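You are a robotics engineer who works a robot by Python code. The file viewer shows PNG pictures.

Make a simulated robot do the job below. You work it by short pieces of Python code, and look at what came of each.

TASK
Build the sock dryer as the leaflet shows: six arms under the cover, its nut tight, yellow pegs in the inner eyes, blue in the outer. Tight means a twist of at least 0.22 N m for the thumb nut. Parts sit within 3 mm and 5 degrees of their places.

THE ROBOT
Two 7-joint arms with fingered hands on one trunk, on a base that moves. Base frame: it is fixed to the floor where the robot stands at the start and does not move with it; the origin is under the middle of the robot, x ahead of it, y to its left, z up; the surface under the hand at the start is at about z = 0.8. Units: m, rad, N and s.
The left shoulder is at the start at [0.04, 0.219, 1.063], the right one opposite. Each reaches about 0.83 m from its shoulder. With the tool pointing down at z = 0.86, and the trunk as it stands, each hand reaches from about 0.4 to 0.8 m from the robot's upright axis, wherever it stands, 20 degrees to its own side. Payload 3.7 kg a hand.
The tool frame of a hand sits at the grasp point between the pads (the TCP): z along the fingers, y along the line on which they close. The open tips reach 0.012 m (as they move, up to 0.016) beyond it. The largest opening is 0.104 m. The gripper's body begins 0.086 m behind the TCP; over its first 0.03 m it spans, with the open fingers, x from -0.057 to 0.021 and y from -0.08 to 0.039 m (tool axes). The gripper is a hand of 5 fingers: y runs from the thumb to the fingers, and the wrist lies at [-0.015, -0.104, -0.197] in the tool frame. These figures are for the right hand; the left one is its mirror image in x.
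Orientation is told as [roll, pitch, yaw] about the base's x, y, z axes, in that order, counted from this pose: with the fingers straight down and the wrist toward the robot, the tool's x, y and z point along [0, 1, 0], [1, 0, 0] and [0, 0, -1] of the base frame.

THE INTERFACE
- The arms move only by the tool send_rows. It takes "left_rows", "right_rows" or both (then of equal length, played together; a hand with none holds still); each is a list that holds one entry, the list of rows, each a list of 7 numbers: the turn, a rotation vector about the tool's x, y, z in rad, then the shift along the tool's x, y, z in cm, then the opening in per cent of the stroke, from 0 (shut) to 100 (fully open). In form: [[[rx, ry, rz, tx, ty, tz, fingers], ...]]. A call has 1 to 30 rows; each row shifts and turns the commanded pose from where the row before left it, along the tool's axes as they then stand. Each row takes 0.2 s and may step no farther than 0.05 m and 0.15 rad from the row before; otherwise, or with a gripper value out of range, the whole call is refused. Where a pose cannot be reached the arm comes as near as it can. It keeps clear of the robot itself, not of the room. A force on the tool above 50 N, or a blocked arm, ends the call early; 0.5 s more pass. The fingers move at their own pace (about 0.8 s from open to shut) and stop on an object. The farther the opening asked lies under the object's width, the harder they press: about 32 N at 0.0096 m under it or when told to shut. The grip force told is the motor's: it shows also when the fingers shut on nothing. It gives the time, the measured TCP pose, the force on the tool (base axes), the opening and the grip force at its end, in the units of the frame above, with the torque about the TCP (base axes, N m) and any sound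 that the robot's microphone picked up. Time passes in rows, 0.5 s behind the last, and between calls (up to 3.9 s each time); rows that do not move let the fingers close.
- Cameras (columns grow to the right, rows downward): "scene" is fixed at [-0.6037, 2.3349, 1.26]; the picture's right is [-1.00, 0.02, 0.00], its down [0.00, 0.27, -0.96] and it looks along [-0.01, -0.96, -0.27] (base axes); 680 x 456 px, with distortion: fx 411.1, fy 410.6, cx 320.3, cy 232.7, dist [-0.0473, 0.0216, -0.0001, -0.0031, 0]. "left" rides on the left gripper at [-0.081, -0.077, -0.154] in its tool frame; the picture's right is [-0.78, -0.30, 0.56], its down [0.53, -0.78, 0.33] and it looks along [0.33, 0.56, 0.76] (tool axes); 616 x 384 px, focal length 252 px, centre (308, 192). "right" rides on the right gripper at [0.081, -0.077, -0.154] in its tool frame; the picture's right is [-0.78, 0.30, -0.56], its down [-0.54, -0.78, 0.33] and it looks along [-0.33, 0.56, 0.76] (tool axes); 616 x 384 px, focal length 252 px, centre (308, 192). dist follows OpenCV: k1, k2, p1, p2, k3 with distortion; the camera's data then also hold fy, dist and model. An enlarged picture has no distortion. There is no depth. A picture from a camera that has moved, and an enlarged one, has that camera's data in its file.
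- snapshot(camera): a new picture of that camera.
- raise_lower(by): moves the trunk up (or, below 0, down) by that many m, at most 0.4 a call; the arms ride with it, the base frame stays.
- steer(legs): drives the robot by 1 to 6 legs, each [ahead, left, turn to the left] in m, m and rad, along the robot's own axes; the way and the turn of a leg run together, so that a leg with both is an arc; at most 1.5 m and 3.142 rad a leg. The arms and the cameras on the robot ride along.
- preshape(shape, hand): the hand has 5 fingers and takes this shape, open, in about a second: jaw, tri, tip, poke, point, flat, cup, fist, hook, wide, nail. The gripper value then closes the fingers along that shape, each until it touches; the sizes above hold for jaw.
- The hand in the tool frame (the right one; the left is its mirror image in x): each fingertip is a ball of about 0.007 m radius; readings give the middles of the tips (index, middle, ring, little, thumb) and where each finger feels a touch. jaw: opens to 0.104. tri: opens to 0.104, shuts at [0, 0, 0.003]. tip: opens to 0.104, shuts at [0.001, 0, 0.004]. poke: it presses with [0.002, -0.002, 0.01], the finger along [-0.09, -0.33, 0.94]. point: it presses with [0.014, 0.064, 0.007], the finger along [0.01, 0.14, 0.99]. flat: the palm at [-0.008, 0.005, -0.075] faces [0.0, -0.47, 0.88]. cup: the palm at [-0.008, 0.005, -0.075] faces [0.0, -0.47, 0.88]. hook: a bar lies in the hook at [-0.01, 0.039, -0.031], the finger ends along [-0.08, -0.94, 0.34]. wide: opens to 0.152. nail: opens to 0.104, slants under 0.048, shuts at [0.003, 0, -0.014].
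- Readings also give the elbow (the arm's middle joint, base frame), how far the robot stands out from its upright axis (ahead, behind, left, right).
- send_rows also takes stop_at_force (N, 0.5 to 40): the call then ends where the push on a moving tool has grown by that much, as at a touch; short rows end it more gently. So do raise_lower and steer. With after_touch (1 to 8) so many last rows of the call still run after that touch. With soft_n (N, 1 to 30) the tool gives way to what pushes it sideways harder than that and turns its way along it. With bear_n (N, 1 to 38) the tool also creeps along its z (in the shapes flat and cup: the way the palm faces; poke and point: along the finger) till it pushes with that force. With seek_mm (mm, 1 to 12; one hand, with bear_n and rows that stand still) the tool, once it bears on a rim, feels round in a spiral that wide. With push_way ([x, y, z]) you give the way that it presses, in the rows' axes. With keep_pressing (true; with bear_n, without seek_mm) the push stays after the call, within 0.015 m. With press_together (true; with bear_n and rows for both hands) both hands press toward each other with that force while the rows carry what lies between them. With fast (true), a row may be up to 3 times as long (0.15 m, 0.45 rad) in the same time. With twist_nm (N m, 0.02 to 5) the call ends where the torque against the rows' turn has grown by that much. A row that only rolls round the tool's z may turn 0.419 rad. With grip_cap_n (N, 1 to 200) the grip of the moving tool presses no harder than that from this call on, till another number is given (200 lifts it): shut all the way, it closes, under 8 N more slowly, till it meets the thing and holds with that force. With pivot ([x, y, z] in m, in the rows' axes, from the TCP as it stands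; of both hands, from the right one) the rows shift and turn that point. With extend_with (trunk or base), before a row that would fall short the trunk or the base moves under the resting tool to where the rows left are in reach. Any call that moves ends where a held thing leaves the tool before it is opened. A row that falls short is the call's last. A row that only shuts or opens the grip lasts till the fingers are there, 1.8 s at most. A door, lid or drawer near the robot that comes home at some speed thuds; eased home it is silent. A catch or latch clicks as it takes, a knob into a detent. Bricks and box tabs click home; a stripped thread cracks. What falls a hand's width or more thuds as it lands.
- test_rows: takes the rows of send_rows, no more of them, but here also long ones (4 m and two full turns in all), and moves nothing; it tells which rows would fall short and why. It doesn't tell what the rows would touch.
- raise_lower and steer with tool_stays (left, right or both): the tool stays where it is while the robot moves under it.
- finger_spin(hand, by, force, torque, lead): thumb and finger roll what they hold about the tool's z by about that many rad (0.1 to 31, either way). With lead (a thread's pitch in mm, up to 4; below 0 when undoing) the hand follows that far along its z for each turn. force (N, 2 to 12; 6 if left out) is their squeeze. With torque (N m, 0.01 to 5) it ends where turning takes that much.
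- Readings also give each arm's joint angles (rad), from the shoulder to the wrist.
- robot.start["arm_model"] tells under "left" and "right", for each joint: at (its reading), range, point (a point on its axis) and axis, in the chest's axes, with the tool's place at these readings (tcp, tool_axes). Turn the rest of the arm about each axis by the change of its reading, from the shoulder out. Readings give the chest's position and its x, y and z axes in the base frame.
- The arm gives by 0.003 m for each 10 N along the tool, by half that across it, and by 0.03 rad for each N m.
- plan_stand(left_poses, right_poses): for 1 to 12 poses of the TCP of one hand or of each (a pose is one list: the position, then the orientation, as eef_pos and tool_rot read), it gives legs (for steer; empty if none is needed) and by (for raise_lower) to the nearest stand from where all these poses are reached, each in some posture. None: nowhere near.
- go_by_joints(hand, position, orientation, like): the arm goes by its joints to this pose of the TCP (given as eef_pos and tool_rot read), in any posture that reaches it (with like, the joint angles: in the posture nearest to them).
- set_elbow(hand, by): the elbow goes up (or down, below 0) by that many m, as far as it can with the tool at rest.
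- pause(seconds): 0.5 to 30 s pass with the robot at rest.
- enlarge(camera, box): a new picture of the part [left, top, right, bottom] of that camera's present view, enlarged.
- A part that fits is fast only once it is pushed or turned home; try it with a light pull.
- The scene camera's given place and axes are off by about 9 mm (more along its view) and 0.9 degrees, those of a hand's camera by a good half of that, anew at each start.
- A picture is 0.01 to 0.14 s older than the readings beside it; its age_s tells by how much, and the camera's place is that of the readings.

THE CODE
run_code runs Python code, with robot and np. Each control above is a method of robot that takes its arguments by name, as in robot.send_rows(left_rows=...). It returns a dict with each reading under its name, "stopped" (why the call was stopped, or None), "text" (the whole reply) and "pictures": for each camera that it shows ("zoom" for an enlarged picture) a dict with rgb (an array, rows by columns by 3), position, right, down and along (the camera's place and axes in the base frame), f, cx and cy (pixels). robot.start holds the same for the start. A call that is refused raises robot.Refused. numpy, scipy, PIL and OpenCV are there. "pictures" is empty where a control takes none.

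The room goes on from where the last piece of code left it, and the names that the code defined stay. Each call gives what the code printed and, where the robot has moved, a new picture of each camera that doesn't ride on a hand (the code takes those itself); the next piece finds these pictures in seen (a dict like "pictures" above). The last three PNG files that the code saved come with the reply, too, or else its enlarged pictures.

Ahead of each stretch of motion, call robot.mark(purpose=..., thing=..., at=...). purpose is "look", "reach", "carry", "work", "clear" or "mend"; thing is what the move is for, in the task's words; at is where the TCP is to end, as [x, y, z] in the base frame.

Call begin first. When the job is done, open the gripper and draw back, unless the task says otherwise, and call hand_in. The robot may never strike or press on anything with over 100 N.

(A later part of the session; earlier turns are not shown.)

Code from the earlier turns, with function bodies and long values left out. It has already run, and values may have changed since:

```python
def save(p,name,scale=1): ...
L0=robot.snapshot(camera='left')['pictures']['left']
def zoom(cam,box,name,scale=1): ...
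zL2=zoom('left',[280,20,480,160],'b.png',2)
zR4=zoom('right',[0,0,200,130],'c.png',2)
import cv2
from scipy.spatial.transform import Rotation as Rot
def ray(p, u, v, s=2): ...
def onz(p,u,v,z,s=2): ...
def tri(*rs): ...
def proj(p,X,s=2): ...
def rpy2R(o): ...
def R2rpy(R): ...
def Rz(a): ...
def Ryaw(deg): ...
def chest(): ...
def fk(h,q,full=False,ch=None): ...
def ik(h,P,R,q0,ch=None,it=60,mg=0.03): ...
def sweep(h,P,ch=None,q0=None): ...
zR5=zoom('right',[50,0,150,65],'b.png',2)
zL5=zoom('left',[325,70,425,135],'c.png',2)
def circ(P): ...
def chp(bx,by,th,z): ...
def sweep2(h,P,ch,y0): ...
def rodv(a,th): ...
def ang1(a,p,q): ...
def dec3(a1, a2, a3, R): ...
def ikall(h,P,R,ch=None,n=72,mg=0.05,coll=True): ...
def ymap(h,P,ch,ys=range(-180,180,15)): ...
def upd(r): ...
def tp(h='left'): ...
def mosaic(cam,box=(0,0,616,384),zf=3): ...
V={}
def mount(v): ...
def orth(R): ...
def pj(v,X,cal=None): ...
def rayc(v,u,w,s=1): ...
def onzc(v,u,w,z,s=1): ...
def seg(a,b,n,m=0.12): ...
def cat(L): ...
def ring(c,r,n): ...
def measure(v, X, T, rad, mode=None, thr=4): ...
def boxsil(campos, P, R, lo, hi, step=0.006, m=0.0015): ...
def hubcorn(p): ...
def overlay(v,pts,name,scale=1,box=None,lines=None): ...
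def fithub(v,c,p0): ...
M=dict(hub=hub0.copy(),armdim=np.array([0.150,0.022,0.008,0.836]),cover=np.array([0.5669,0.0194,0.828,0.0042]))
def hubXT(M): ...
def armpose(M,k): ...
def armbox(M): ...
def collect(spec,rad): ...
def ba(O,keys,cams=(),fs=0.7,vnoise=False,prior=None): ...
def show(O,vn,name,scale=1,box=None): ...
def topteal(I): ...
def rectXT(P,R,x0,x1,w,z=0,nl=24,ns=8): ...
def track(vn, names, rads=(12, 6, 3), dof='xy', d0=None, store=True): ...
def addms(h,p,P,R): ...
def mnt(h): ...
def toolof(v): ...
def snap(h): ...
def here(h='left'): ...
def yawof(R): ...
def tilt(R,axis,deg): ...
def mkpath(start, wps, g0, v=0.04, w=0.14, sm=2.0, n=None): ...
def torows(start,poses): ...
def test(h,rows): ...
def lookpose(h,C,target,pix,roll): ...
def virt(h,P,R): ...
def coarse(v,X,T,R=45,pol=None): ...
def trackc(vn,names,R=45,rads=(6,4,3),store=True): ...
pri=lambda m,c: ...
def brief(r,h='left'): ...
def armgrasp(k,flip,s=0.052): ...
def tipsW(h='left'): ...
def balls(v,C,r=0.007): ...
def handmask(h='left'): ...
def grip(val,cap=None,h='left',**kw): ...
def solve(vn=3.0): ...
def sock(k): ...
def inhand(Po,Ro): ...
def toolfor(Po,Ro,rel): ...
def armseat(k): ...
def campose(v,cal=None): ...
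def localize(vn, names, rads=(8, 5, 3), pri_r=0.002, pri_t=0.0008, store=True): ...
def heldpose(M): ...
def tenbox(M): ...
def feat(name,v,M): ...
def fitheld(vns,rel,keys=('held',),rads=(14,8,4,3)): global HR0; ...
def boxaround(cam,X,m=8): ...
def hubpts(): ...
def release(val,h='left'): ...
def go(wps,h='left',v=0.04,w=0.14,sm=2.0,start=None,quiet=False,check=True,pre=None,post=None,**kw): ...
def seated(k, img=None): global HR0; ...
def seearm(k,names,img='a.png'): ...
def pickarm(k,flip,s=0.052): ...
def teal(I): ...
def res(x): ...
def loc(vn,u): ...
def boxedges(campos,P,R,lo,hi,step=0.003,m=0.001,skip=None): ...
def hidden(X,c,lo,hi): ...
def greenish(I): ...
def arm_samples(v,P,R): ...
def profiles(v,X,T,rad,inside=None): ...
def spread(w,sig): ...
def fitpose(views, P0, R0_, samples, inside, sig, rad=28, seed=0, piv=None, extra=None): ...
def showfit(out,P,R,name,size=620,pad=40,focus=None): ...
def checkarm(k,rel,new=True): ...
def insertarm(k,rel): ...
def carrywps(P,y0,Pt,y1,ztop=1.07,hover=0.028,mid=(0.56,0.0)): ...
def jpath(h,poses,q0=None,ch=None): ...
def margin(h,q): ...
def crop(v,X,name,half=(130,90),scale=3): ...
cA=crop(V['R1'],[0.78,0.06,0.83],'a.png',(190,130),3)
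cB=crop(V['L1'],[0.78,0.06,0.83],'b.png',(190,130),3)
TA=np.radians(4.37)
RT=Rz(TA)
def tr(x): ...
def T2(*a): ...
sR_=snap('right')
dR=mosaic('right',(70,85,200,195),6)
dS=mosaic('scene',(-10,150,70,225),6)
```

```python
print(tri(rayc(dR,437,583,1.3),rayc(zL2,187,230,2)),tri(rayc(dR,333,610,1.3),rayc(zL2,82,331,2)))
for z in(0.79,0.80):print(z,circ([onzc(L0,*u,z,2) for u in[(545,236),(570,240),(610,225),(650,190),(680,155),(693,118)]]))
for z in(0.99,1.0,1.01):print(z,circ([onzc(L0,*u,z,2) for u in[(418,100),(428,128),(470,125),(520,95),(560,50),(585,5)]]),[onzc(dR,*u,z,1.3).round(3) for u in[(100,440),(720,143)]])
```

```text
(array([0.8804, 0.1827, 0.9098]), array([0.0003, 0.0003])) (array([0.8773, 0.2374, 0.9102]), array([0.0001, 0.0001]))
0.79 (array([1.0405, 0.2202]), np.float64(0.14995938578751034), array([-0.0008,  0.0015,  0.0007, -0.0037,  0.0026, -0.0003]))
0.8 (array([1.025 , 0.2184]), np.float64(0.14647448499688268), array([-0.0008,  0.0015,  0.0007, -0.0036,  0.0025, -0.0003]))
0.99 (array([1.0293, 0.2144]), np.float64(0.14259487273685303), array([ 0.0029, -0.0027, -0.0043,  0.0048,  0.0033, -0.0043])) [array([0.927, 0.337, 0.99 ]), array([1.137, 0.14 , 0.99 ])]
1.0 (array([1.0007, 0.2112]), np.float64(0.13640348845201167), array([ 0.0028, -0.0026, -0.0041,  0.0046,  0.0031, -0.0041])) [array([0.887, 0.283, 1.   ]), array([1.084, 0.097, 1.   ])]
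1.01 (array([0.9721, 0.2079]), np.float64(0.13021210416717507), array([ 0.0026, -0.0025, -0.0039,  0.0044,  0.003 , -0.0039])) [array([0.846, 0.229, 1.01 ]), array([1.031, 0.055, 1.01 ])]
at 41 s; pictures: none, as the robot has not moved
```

```python
P,R=here()
def ontool(v,u,w,x,s=1):
    o,d=rayc(v,u,w,s);o=R.T@(o-P);d=R.T@d;return (o+d*(x-o[0])/d[0]).round(4)
for n,u,x in[('index DIP centre',(848,467),-0.016),('index DIP out',(875,462),-0.014),('index PIP centre',(812,363),-0.018),('index PIP out',(845,355),-0.016),('mid PIP out',(858,335),0.003),('index MCP',(700,180),-0.018),('ring PIP c',(693,369),0.019),('ring PIP bottom',(700,400),0.019),('ring DIP bottom',(575,412),0.019),('thumb IP c',(622,560),-0.008),('thumb IP out',(590,585),-0.005),('thumb tip bottom',(718,632),0),('thumb MP out',(420,490),-0.005),('bulb out',(340,370),-0.005),('bulb top',(307,290),-0.005),('palm heel',(200,300),0.0)]:
    print(n,ontool(dR,*u,x,1.3))
print([tr(armpose(M,k)[0]) for k in(2,3,4,5)], tr(onzc(zL2,185,745,0.8665,2)),tr(onzc(zL2,205,768,0.8665,2)))
```

```text
index DIP centre [-0.016   0.024  -0.0064]
index DIP out [-0.014   0.0305 -0.0033]
index PIP centre [-0.018  0.031 -0.031]
index PIP out [-0.016   0.039  -0.0281]
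mid PIP out [ 0.003   0.05   -0.0253]
index MCP [-0.018   0.0345 -0.0751]
ring PIP c [ 0.019   0.017  -0.0343]
ring PIP bottom [ 0.019   0.0139 -0.0276]
ring DIP bottom [ 0.019  -0.0103 -0.0396]
thumb IP c [-0.008  -0.0276 -0.0143]
thumb IP out [-0.005  -0.0359 -0.0127]
thumb tip bottom [ 0.     -0.0203  0.0138]
thumb MP out [-0.005  -0.0491 -0.0477]
bulb out [-0.005  -0.0451 -0.0747]
bulb top [-0.005  -0.0397 -0.09  ]
palm heel [ 0.     -0.0552 -0.0964]
[array([0.5228, 0.225 , 0.8333]), array([0.5688, 0.225 , 0.8333]), array([0.6148, 0.2249, 0.8333]), array([0.6606, 0.2249, 0.8333])] [0.7255 0.2247 0.8665] [0.7105 0.222  0.8665]
at 41 s; pictures: none, as the robot has not moved
```

```python
Pg,yg=armgrasp(4,True,0.0135);P,R=here()
robot.mark(purpose='reach',thing='third arm',at=Pg.round(3).tolist())
r=go([(P+[0,0,0.02],R,30,0.015),(P+[0,0,0.06],R,30),((0.60,0.05,1.02),Ryaw(-12),28),(Pg+[0,-0.01,0.09],Ryaw(yg),27),(Pg+[0,0,0.022],Ryaw(yg),27,0.03)],pre=28)
def seearm(k,names,img='a.png'):
    X=np.concatenate([feat(n,None,M)[0](M)[0] for n in names]);b=boxaround('left',X,15);b=(max(b[0],150),max(b[1],30),b[2],b[3])
    V['Lp']=mosaic('left',b,3);v=V['Lp'];a0=M['arm%d'%k].copy();P,R=armpose(M,k)
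    P,R,out=fitpose([v],P,R,arm_samples,greenish,[.003,.003,.0001,.001,.001,.02],piv=[0.075,0,0])
    M['arm%d'%k]=np.r_[P[:2],np.arctan2(R[1,0],R[0,0])];print('arm',k,'moved',((M['arm%d'%k]-a0)*1000).round(1))
    if img:showfit(out,P,R,img,size=800,pad=90)
seearm(4,['arm4']);seated(1,'b.png')
```

```text
t 46.3 stopped None | left [0.5955, 0.2578, 0.8549] [-0.2  0.   4.2] F [0.0, -0.6, 0.8] T [0.01, -0.03, 0.03] w 0.0291 gf 0.2
   rows 20 err mm [-2.4  0.2 -0.7] deg [-0.17 -0.06 -0.12] q [ 1.17  1.99 -1.92  1.87  0.66 -0.36  1.21]
   fit d mm [-0.3 -0.5 -0. ] deg [ 0.  -0.   0.1] [(188, 200, 0.18)]
arm 4 moved [-0.6  0.3  0.9]
Rs n 90 res 0.24 seen-model mm [-0.3  0.5  0.2]
arm 1 root off mm [-0.  -0.2  7.2] tip off [-0.6 -3.9 -5.2] rpy [22.2  4.4 -2.3] n 98 0.29
at 46 s; pictures: scene, a.png, b.png
```

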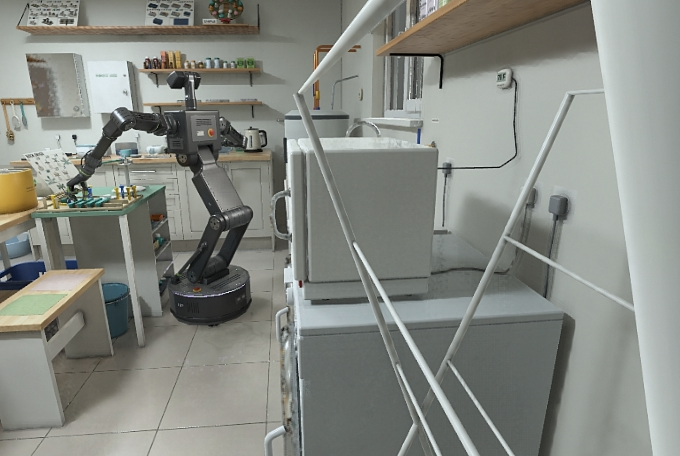

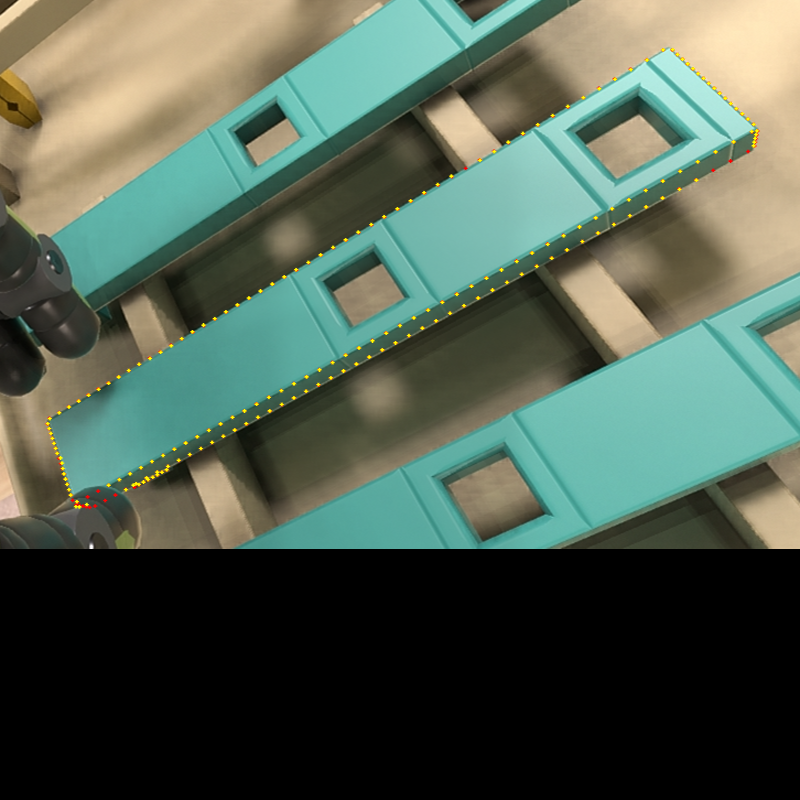

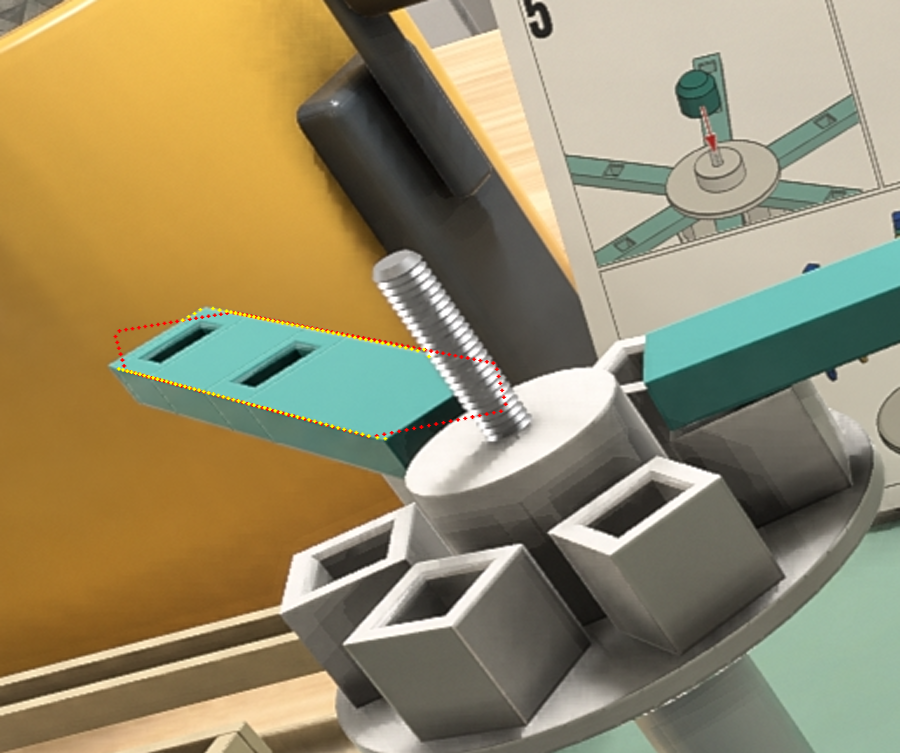

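```python
def seated(k,img=None,new=True):
    Po,Ro=armseat(k);X=np.r_[hubpts(),[Po+Ro@[0.15,0.012,0],Po+Ro@[0.15,-0.012,-0.015]]]
    if new:V['Rs']=mosaic('right',boxaround('right',X),6);localize('Rs',['hub'],(5,3),pri_r=0.001,pri_t=0.0003)
    R1=Ro@Rot.from_rotvec([0,0.045,0]).as_matrix()
    P,R,out=fitpose([V['Rs']],Po+[0,0,0.001],R1,arm_samples,greenish,[.0003,.0003,.002,.02,.02,.02],piv=[0.01,0,-0.008])
    print('arm',k,'root off mm',(Ro.T@(P-Po)*1000).round(1),'rpy',np.degrees(Rot.from_matrix(Ro.T@R).as_rotvec()).round(1))
    if img:showfit(out,P,R,img)
seated(1,new=False)
V['Lr']=mosaic('left',(230,0,520,150),5);save(V['Lr'],'a.png',0.9)
Pg,yg=armgrasp(4,True,0.0135);Pg[2]=0.8340
r=go([(Pg+[0,0,0.013],Ryaw(yg),27,0.01),(Pg,Ryaw(yg),27)],v=0.012,sm=1,post=0,grip_cap_n=18);print(r['left_fingertips'])
rel=inhand(*armpose(M,4));print(rel[0])
save(mosaic('left',(250,130,450,320),4),'b.png',1)
```

```text
fit d mm [0.1 0.4 1. ] deg [-0.4  0.4  0. ] [(124, 243, 0.19)]
arm 1 root off mm [0.2 0.4 2.1] rpy [-0.4  3.   0. ]
t 48.2 stopped None | left [0.5968, 0.259, 0.8338] [-0.3  0.1  4.8] F [0.1, 0.4, 1.2] T [-0.02, -0.03, 0.06] w 0.02 gf 10.6
   rows 4 err mm [2.2 0.7 0.7] deg [-0.2   0.04  0.32] q [ 1.26  1.95 -2.03  1.83  0.56 -0.36  1.29]
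[[-0.0085, 0.0147, 0.0045], [0.0087, 0.0165, 0.0034], [0.0251, -0.0069, -0.0563], [0.0373, -0.0078, -0.0615], [0.0006, -0.0185, 0.0025]]
[ 0.0129 -0.0022  0.0014]
at 48 s; pictures: scene, a.png, b.png
```

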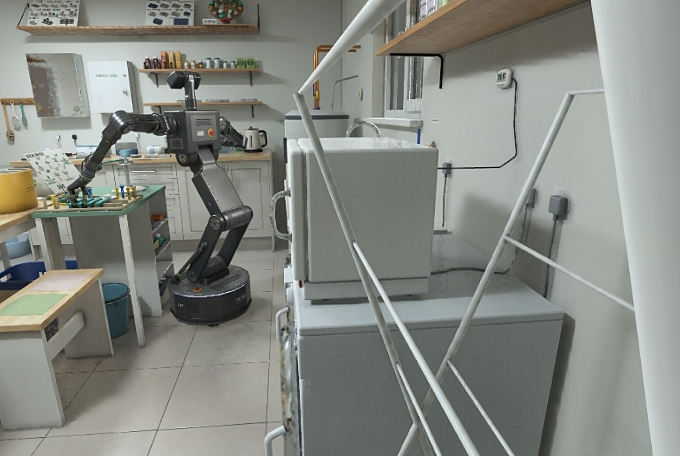

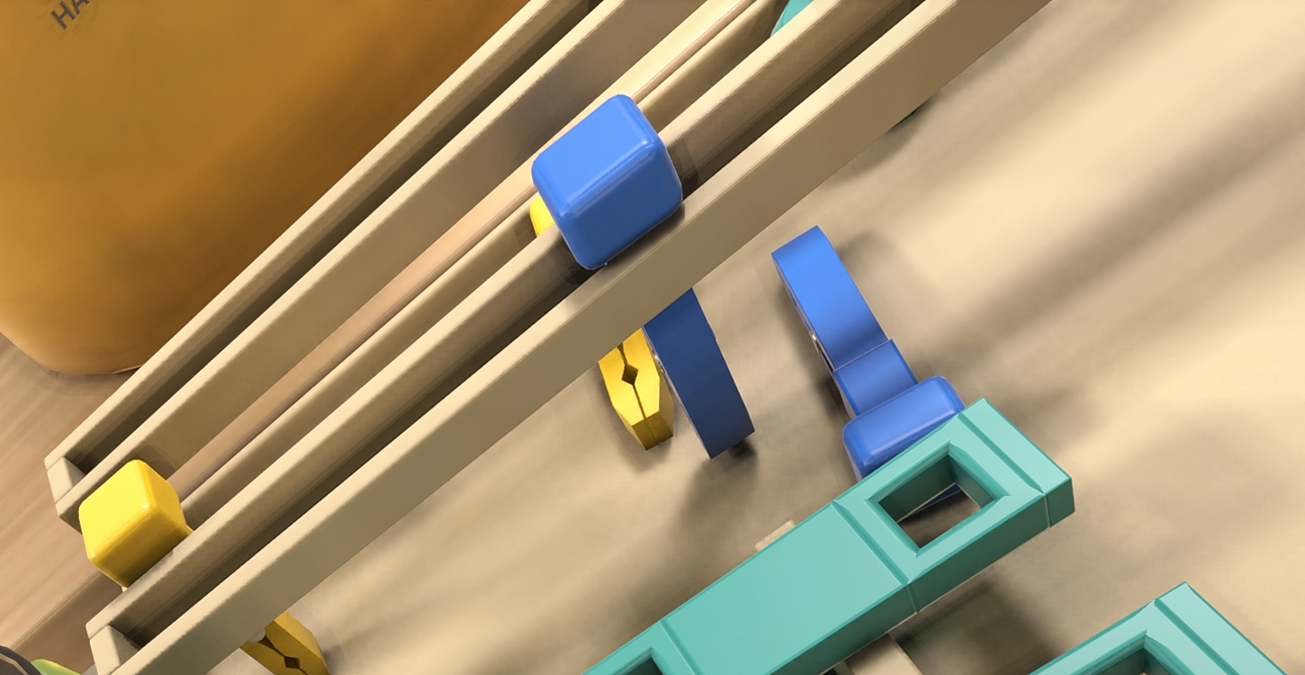

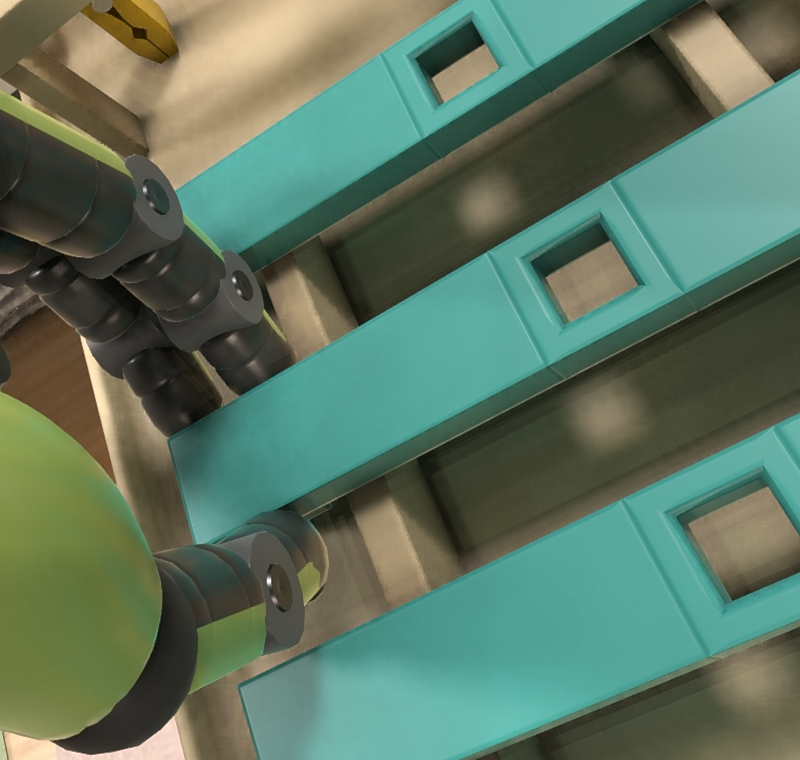

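```python
def armat(u,w,z,az,pitch):
    R=RT@Rz(np.radians(az))@Rot.from_euler('y',np.radians(pitch)).as_matrix();return RT@np.array([u,w,z])-R@[0.15,0,0],R
rel=(np.array([0.0129,-0.0005,0.001]),rel[1])
seq=[(0.6148,0.075,0.858,-90,4),(0.64,0.075,0.86,-60,14),(0.68,0.070,0.850,-18,18)]
wp=[(*toolfor(*armat(*s),rel),None) for s in seq];wp[0]=wp[0]+(0.012,)
fin=toolfor(*armat(0.7873,0.035,0.819,-18,18),rel);print([w[0] for w in wp],fin[0],np.degrees(R2rpy(fin[1])))
P,R=here();ps=mkpath((P,R),wp+[(*fin,None)],0);print(test('left',torows((P,R),ps)))
robot.mark(purpose='work',thing='thumb nut (nudge it out from under the rack with the arm)',at=fin[0].round(3).tolist())
r=go(wp,pre=0,v=0.03,w=0.13)
V['La']=mosaic('left',(250,20,616,330),3);V['Ra']=mosaic('right',(40,165,190,270),6)
P,R=here();Po,Ro,out=fitpose([V['La'],V['Ra']],P+R@rel[0],R@rel[1],arm_samples,greenish,[.002,.002,.0015,.035,.035,.03],piv=[0.013,0,0],rad=36)
print('tip',tr(Po+Ro@[0.15,0,0]),'root',tr(Po));showfit(out,Po,Ro,'a.png',700,120);rel=inhand(Po,Ro)
```

```text
[array([0.5975, 0.258 , 0.8686]), array([0.5579, 0.2335, 0.8942]), array([0.5464, 0.1528, 0.8934])] [0.6561 0.1261 0.8624] [17.8086 -0.0426 76.6956]
every row is in reach
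left fingertips at the last pose, as now bent (base frame): [[0.663, 0.138, 0.855], [0.648, 0.143, 0.861], [0.646, 0.12, 0.922], [0.636, 0.121, 0.932], [0.649, 0.108, 0.858]]
t 52.0 stopped None | left [0.5441, 0.1533, 0.8926] [17.8 -0.3 76.7] F [-1.2, 0.4, -0.8] T [0.0, 0.01, -0.03] w 0.0182 gf 12.5
   rows 16 err mm [-0.9 -1.1 -2.6] deg [ 0.36 -0.02  0.03] q [ 1.32  1.48 -1.75  2.    1.14 -1.87  2.33]
   fit d mm [-1.6  0.9 -0.5] deg [-1.3  0.5  1.5] [(137, 205, 0.13), (187, 244, 0.41)]
tip [0.6785 0.0742 0.8462] root [0.542  0.114  0.8939]
at 52 s; pictures: scene, a.png
```

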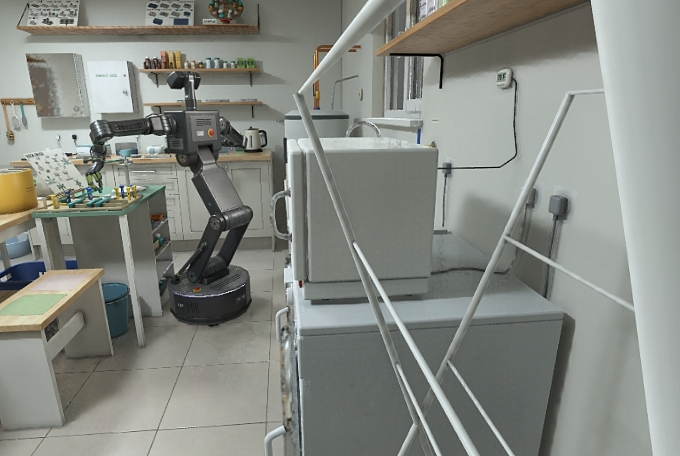

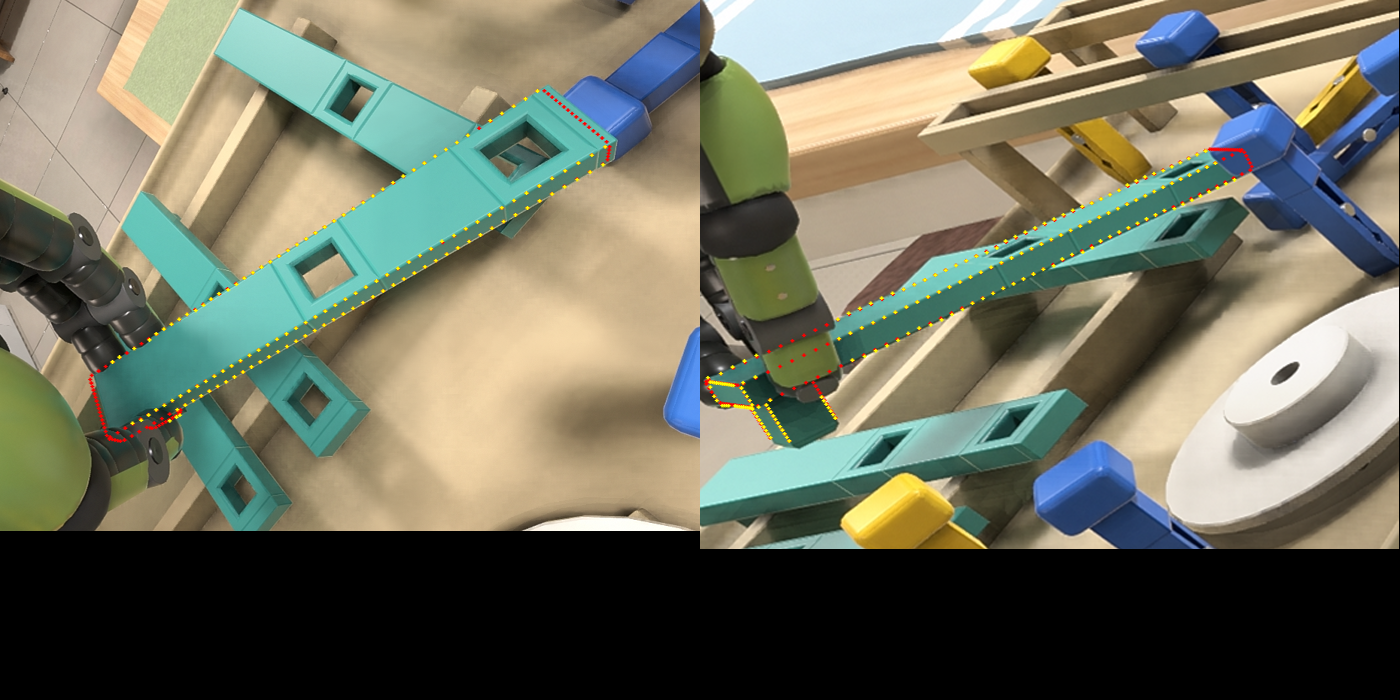

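```python
dv=np.array([np.cos(np.radians(-18)),np.sin(np.radians(-18))]);nut=np.array([0.7835,0.0361])
def pushpose(d,z=0.819):
    p=nut+dv*(d-0.016);return toolfor(*armat(p[0],p[1],z,-18,19.5),rel)
r=go([(*pushpose(-0.055,0.834),None),(*pushpose(-0.015,0.821),None)],v=0.015,sm=1.5)
V['La']=mosaic('left',(420,0,616,200),5);v=V['La']
P,R=here();Po,Ro=P+R@rel[0],R@rel[1]
nc=RT@np.r_[nut,0.826]
overlay(v,[pj(v,ring(nc,0.012,30)[0]),pj(v,ring(nc-[0,0,0.022],0.016,30)[0]),pj(v,rectXT(Po,Ro,0,0.15,0.011)[0])],'a.png',1)
```

```text
t 54.0 stopped None | left [0.6235, 0.1334, 0.8686] [18.9 -0.7 74.5] F [-0.3, 0.5, -0.6] T [0.01, 0.02, 0.0] w 0.0186 gf 12.8
   rows 8 err mm [ 0.8 -1.3  1.5] deg [-0.17 -0.1  -0.3 ] q [ 1.34  1.25 -1.79  1.64  1.13 -1.78  2.17]
at 54 s; pictures: scene, a.png
```

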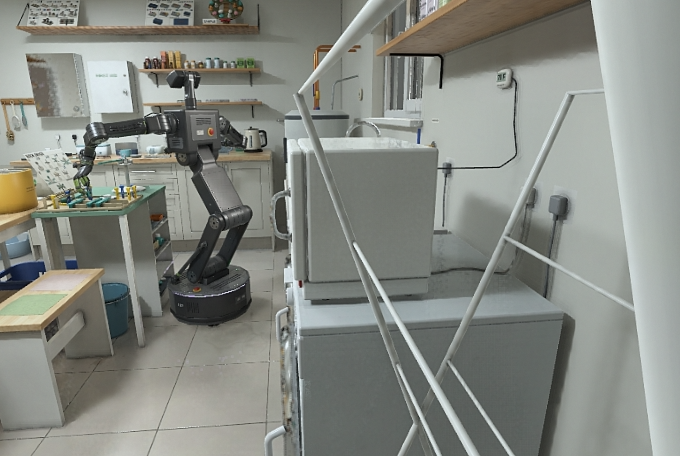

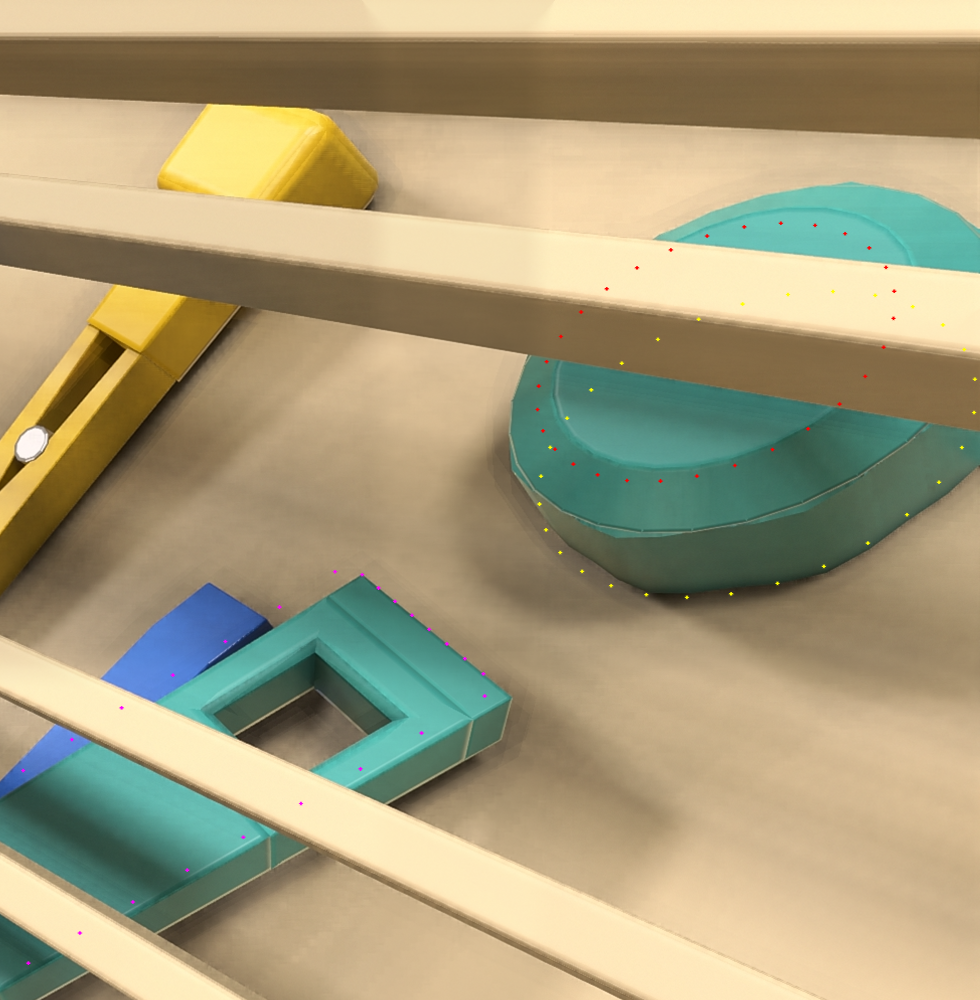

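```python
r=go([(*pushpose(0.0215,0.818),None)],v=0.005,sm=1,stop_at_force=2.5)
V['La']=mosaic('left',(400,0,616,200),5);v=V['La']
P,R=here();Po,Ro=P+R@rel[0],R@rel[1];print('tip',tr(Po+Ro@[0.15,0,0]))
nc=RT@np.r_[nut+dv*0.02,0.826]
overlay(v,[pj(v,ring(nc,0.012,30)[0]),pj(v,ring(nc-[0,0,0.022],0.016,30)[0]),pj(v,rectXT(Po,Ro,0,0.15,0.011)[0])],'a.png',1)
```

```text
t 56.8 stopped stopped in row 9 (left hand): the force on the tool changed by as much as was asked; the commanded pose now lies on the row's line, as far along as the tool got | left [0.6576, 0.1256, 0.8651] [18.9 -0.7 75.1] F [-1.8, 0.0, -0.8] T [0.0, 0.02, 0.0] w 0.018 gf 15.5
    stopped in row 9 (left hand): the force on the tool changed by as much as was asked; the commanded pose now lies on the row's line, as far along as the tool got
   rows 9 err mm [-1.9  2.3  0.7] deg [-0.   -0.05  0.29] q [ 1.33  1.17 -1.77  1.47  1.13 -1.76  2.1 ]
tip [0.7872 0.0374 0.8188]
at 57 s; pictures: scene, a.png
```

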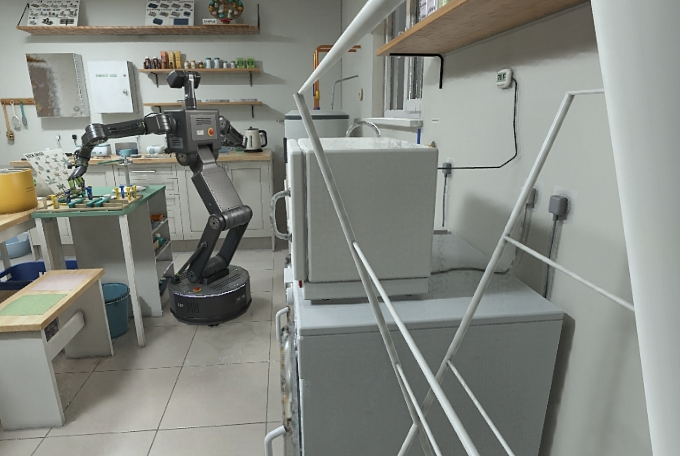

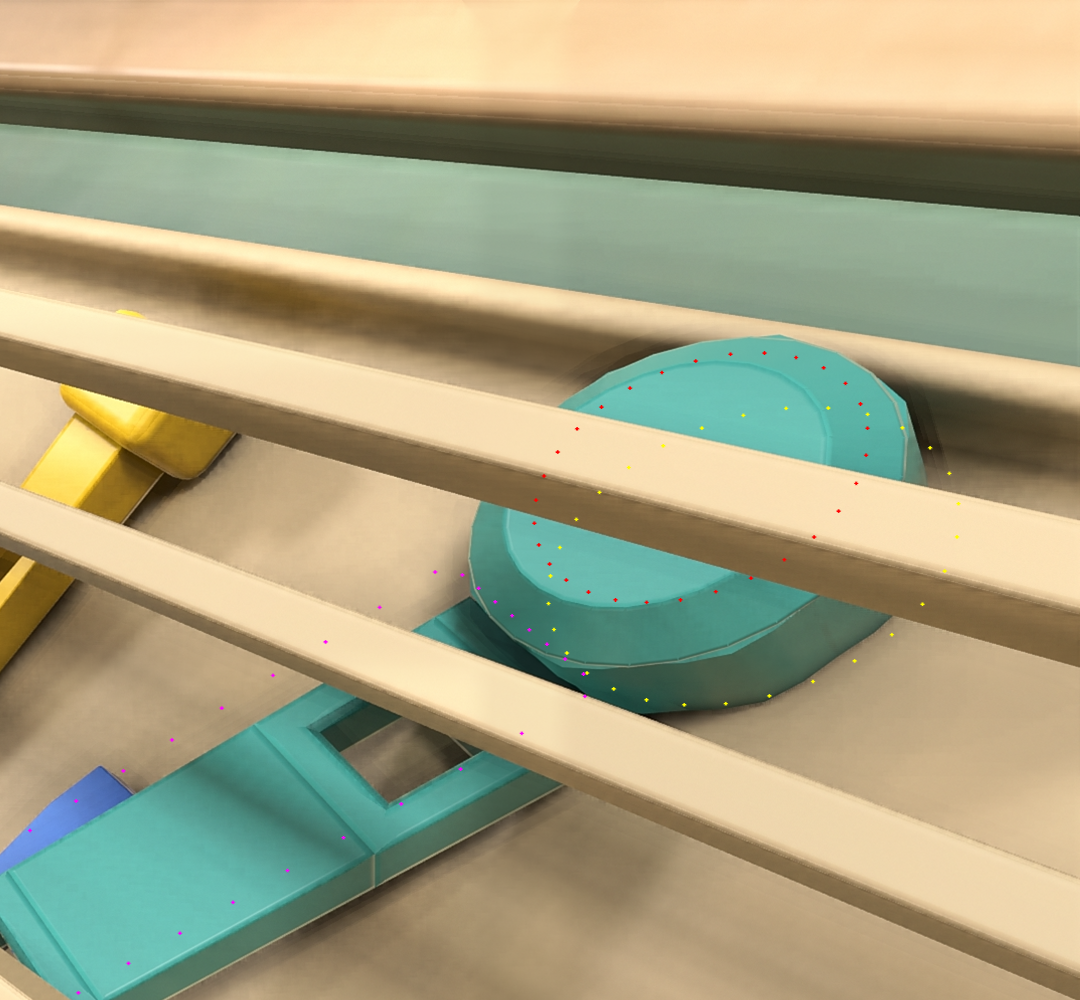

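```python
cN=circ([onzc(v,*u,0.826) for u in[(505,530),(540,588),(610,607),(700,585),(830,445),(800,385),(720,361),(620,390)]]);print(cN[0],cN[1],tr(np.r_[cN[0],0]));NUT=np.r_[cN[0],0.826]
print('rim',[tr(onzc(v,*u,0.814)) for u in[(0,206),(1080,366),(0,238),(1080,405)]],'rack2',[tr(onzc(v,*u,0.8665)) for u in[(0,289),(1080,520),(0,485),(1080,950),(1080,992)]])
print('tip corner',[tr(onzc(v,372,855,z)) for z in(0.818,0.822,0.826)])
relE=(rel[0],rel[1]@Rot.from_euler('y',np.radians(2.5)).as_matrix())
Pt,Rt=toolfor(*armseat(3),relE);print(Pt,np.degrees(R2rpy(Rt)))
robot.mark(purpose='carry',thing='third arm',at=Pt.round(3).tolist())
wp=[(*pushpose(-0.01,0.824),None,0.015),(*pushpose(-0.098,0.855),None,0.025),((0.53,0.14,0.99),Ryaw(48),None),((0.53,-0.05,1.085),Ryaw(-30),None),(np.r_[Pt[:2],1.085],Rt,None),(Pt+[0,0,0.031],Rt,None,0.025)]
r=go(wp,w=0.145,sm=1.6)
rel=checkarm(3,relE)
```

```text
[0.7965 0.093 ] 0.01190802665037547 [0.8013 0.032  0.    ]
rim [array([0.8215, 0.1473, 0.814 ]), array([0.8219, 0.0143, 0.814 ]), array([0.8168, 0.1437, 0.814 ]), array([0.8189, 0.0123, 0.814 ])] rack2 [array([0.7933, 0.0841, 0.8665]), array([ 0.7936, -0.0055,  0.8665]), array([0.7749, 0.0696, 0.8665]), array([ 0.772 , -0.0196,  0.8665]), array([ 0.77  , -0.0209,  0.8665])]
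tip corner [array([0.7594, 0.0352, 0.818 ]), array([0.7594, 0.0336, 0.822 ]), array([0.7593, 0.0319, 0.826 ])]
[ 0.5411 -0.2783  1.0043] [ -3.1376  -1.3098 -94.4687]
NOT SENT: left hand would fall short: row 6, 7, 8, 9, 10, 11, 12, 13 (row 6: joint 4 at its end (1 is at the shoulder); short by 0.014 m and 0.087 rad; another posture of the arm reaches the last pose; with extend_with the robot looks for a place from which the rows are in reach)
left fingertips at the last pose, as now bent (base frame): [[0.528, -0.293, 1.032], [0.546, -0.294, 1.032], [0.568, -0.275, 1.099], [0.58, -0.274, 1.103], [0.54, -0.262, 1.032]]
Traceback (most recent call last):
  File "code60", line 9, in <module>
    r=go(wp,w=0.145,sm=1.6)
  File "code40", line 16, in go
    print('NOT SENT:',t);raise RuntimeError('reach')
                         ^^^^^^^^^^^^^^^^^^^^^^^^^^^
RuntimeError: reach
at 57 s; pictures: scene
```

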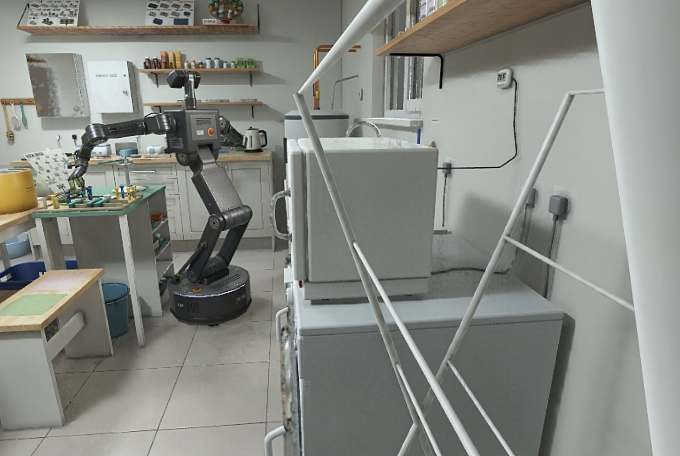

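```python
wp=[(*pushpose(-0.01,0.824),None,0.015),(*pushpose(-0.098,0.855),None,0.025),((0.575,0.16,0.98),Ryaw(55),None),((0.63,-0.02,1.075),Ryaw(-25),None),((0.58,-0.2,1.085),Ryaw(-78),None),(np.r_[Pt[:2],1.085],Rt,None),(Pt+[0,0,0.031],Rt,None,0.025)]
s=here();ps=mkpath(s,wp,0,0.04,0.145,1.6);q,c=jpath('left',ps);print(len(ps),c,None if q is None else margin('left',q))
print(np.array([tr(p+r@(relE[0]+relE[1]@[0.15,0,0])) for p,r,g in ps[:12]]))
r=go(wp,w=0.145,sm=1.6)
rel=checkarm(3,relE)
```

```text
31 4.818434546698134 0.15
[[ 0.7804  0.0392  0.8135]
 [ 0.7679  0.0422  0.8158]
 [ 0.751   0.0468  0.8203]
 [ 0.7297  0.0536  0.8278]
 [ 0.7074  0.0608  0.8361]
 [ 0.686   0.0675  0.845 ]
 [ 0.6786  0.0651  0.8662]
 [ 0.6847  0.0532  0.9013]
 [ 0.6897  0.0415  0.9381]
 [ 0.6896  0.0242  0.9675]
 [ 0.6819 -0.0052  0.9814]
 [ 0.6709 -0.0363  0.9912]]
t 64.5 stopped None | left [0.5387, -0.2779, 1.0345] [ -3.4  -1.1 -94.2] F [0.1, 0.3, 0.2] T [0.0, -0.02, 0.04] w 0.0186 gf 12.5
   rows 31 err mm [-1.6  0.5 -1.5] deg [0.16 0.16 0.19] q [ 1.5   0.9  -1.43  1.86  1.72 -1.01 -0.19]
Lc n 42 res 0.21 seen-model mm [ 1.2 -0.2 -0.2]
Rc n 85 res 0.28 seen-model mm [-0.3  0.3  0.7]
   fit d mm [ 3.1 -1.1  1.5] deg [ 0.8 -0.9 -0.4] [(163, 202, 0.27), (156, 240, 0.55)]
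tenon foot - socket (radial,across,up) mm [ 5.27 -0.85 11.45] roll,pitch,yaw [ 0.64 -1.09 -0.24]
at 65 s; pictures: scene, a.png
```

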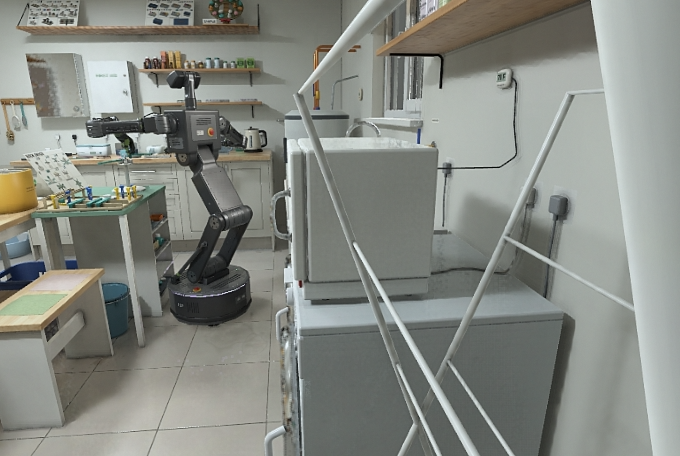

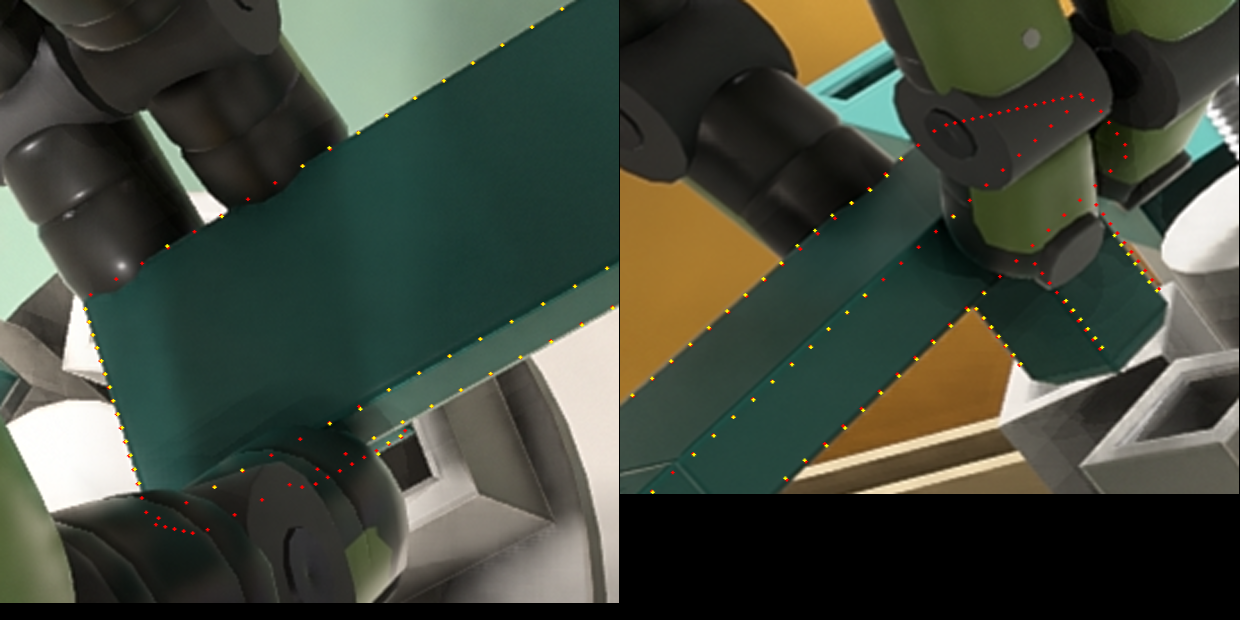

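```python
v=V['Rc'];P,R=here();Po,Ro=P+R@rel[0],R@rel[1];print(rel[0])
Xl,_=arm_samples(v,Po,Ro);overlay(v,[pj(v,Po+Xl@Ro.T),pj(v,hubXT(M)[0])],'a.png',1.2)
v=V['Lc'];Xl,_=arm_samples(v,Po,Ro);overlay(v,[pj(v,Po+Xl@Ro.T),pj(v,hubXT(M)[0])],'b.png',0.8)
```

```text
[ 0.0113 -0.0006  0.0008]
at 65 s; pictures: a.png, b.png
```

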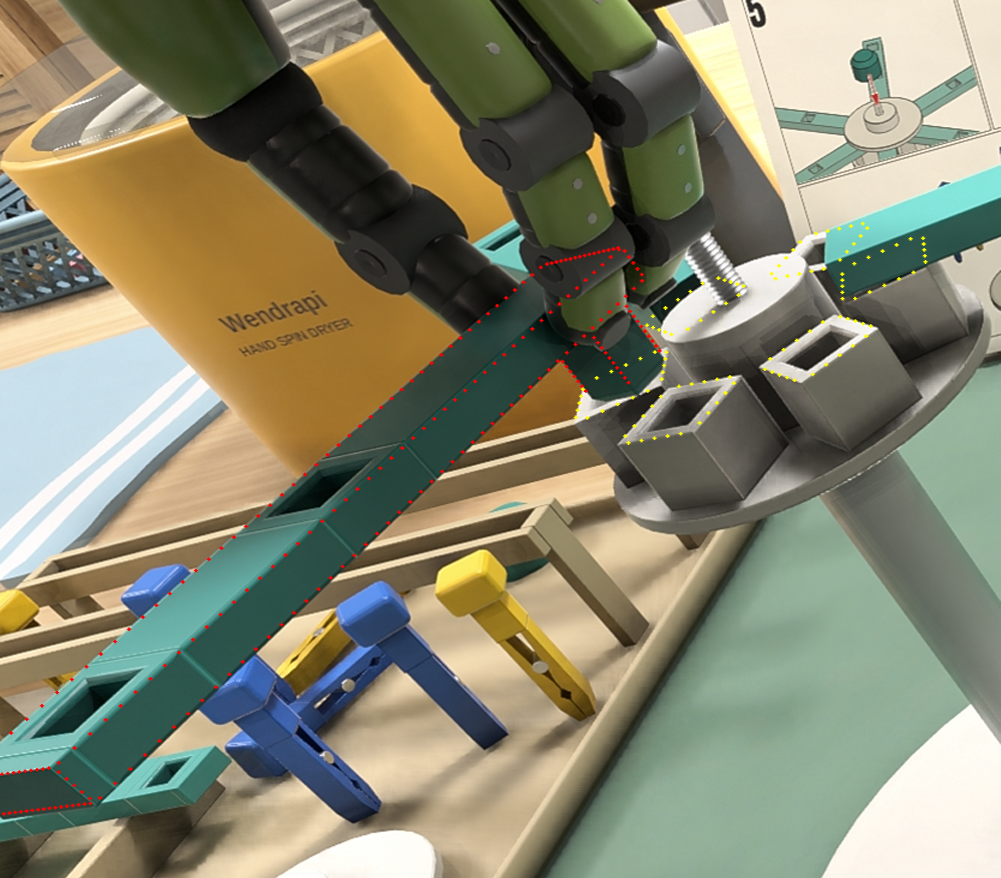

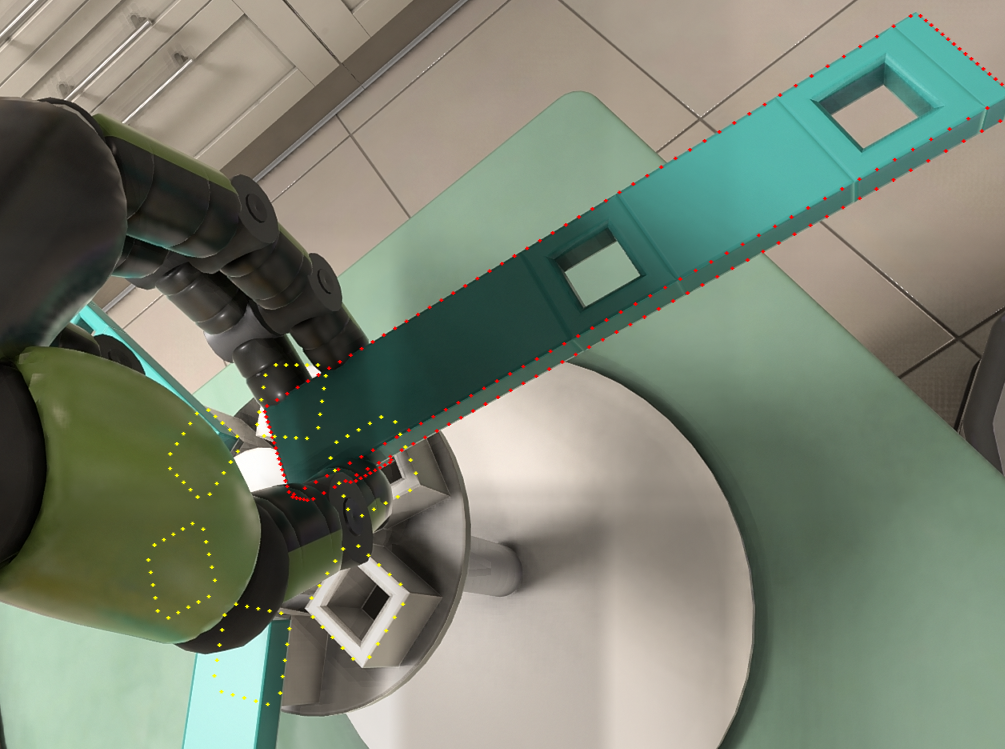

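```python
d=insertarm(3,rel)
V['Rc']=mosaic('right',boxaround('right',hubpts(),25),6);save(V['Rc'],'a.png',1.3)
```

```text
t 66.6 stopped None | left [0.5432, -0.2789, 1.0054] [ -2.3  -0.5 -94.4] F [-0.3, 0.6, -0.2] T [-0.01, -0.04, -0.03] w 0.0186 gf 12.9
   rows 8 err mm [-0.6 -0.   1.2] deg [ 0.06  0.07 -0.35] q [ 1.45  0.89 -1.46  1.85  1.66 -0.97 -0.21]
   height over seat mm 0.9
at 67 s; pictures: scene, a.png
```

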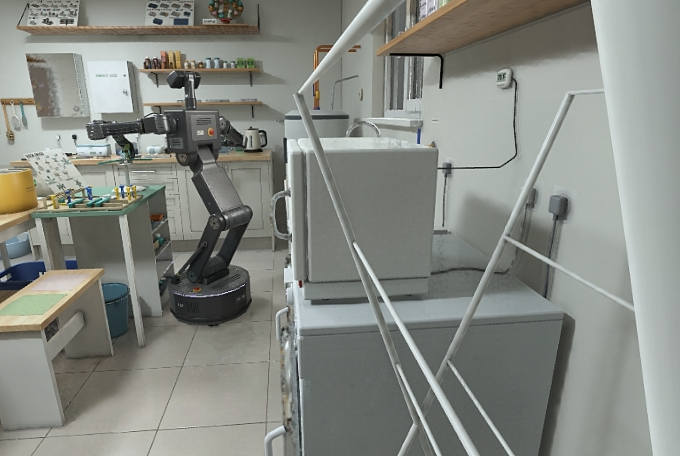

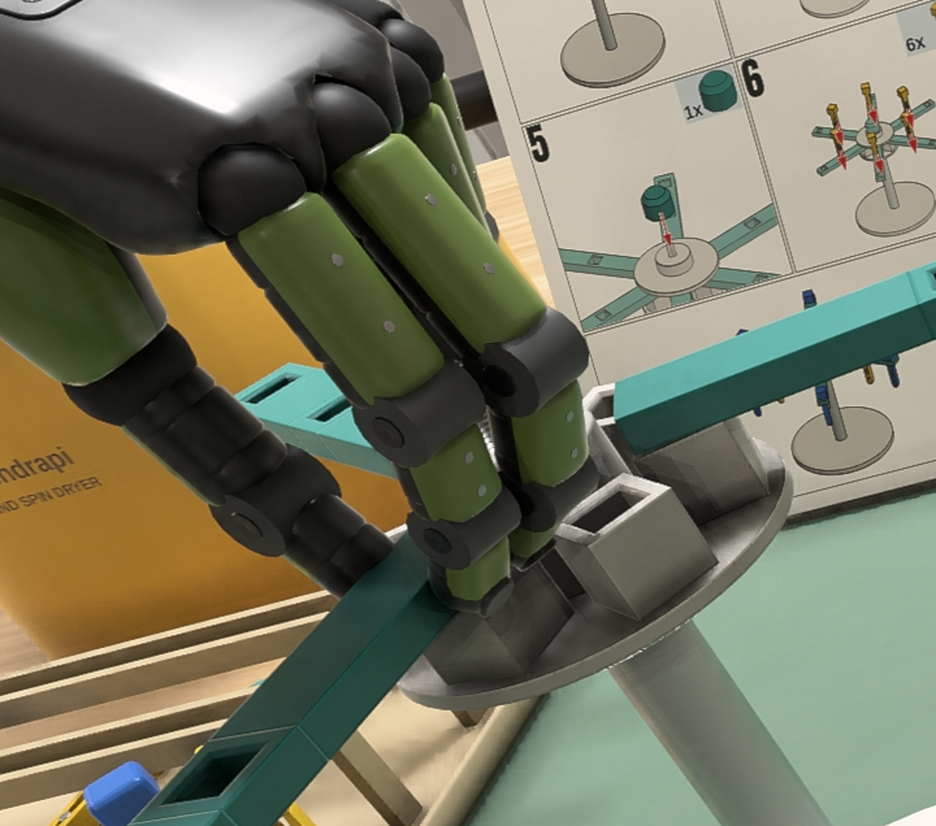

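```python
Pg,yg=armgrasp(2,False);P,R=here()
robot.mark(purpose='reach',thing='fourth arm',at=Pg.round(3).tolist())
r=go([(P+[0,0,0.02],R,29,0.012),(P+[0,0,0.07],R,30),((0.54,-0.03,1.06),Ryaw(-135),30),(Pg+[0,-0.01,0.08],Ryaw(yg),29),(Pg+[0,0,0.022],Ryaw(yg),29,0.03)],pre=24)
seearm(2,['arm2'],None);seated(3,'b.png')
```

```text
t 72.5 stopped None | left [0.5084, 0.2108, 0.854] [   0.     0.  -175.5] F [-1.0, 1.2, -0.2] T [0.03, -0.02, 0.0] w 0.0318 gf 0.1
   rows 22 err mm [-0.1 -1.2 -2. ] deg [ 0.   -0.05  0.13] q [ 0.98  1.63 -1.56  1.57  1.92 -1.56 -2.7 ]
   fit d mm [-0.5  0.3 -0. ] deg [0.  0.  0.1] [(113, 213, 0.29)]
arm 2 moved [0.1 0.5 2.2]
Rs n 70 res 0.27 seen-model mm [-0.1 -0.1 -0.2]
   fit d mm [ 0.4 -0.3  0.9] deg [-1.1  0.6 -0.3] [(207, 237, 0.4)]
arm 3 root off mm [ 0.5 -0.1  2. ] rpy [-1.1  3.2 -0.3]
at 73 s; pictures: scene, b.png
```

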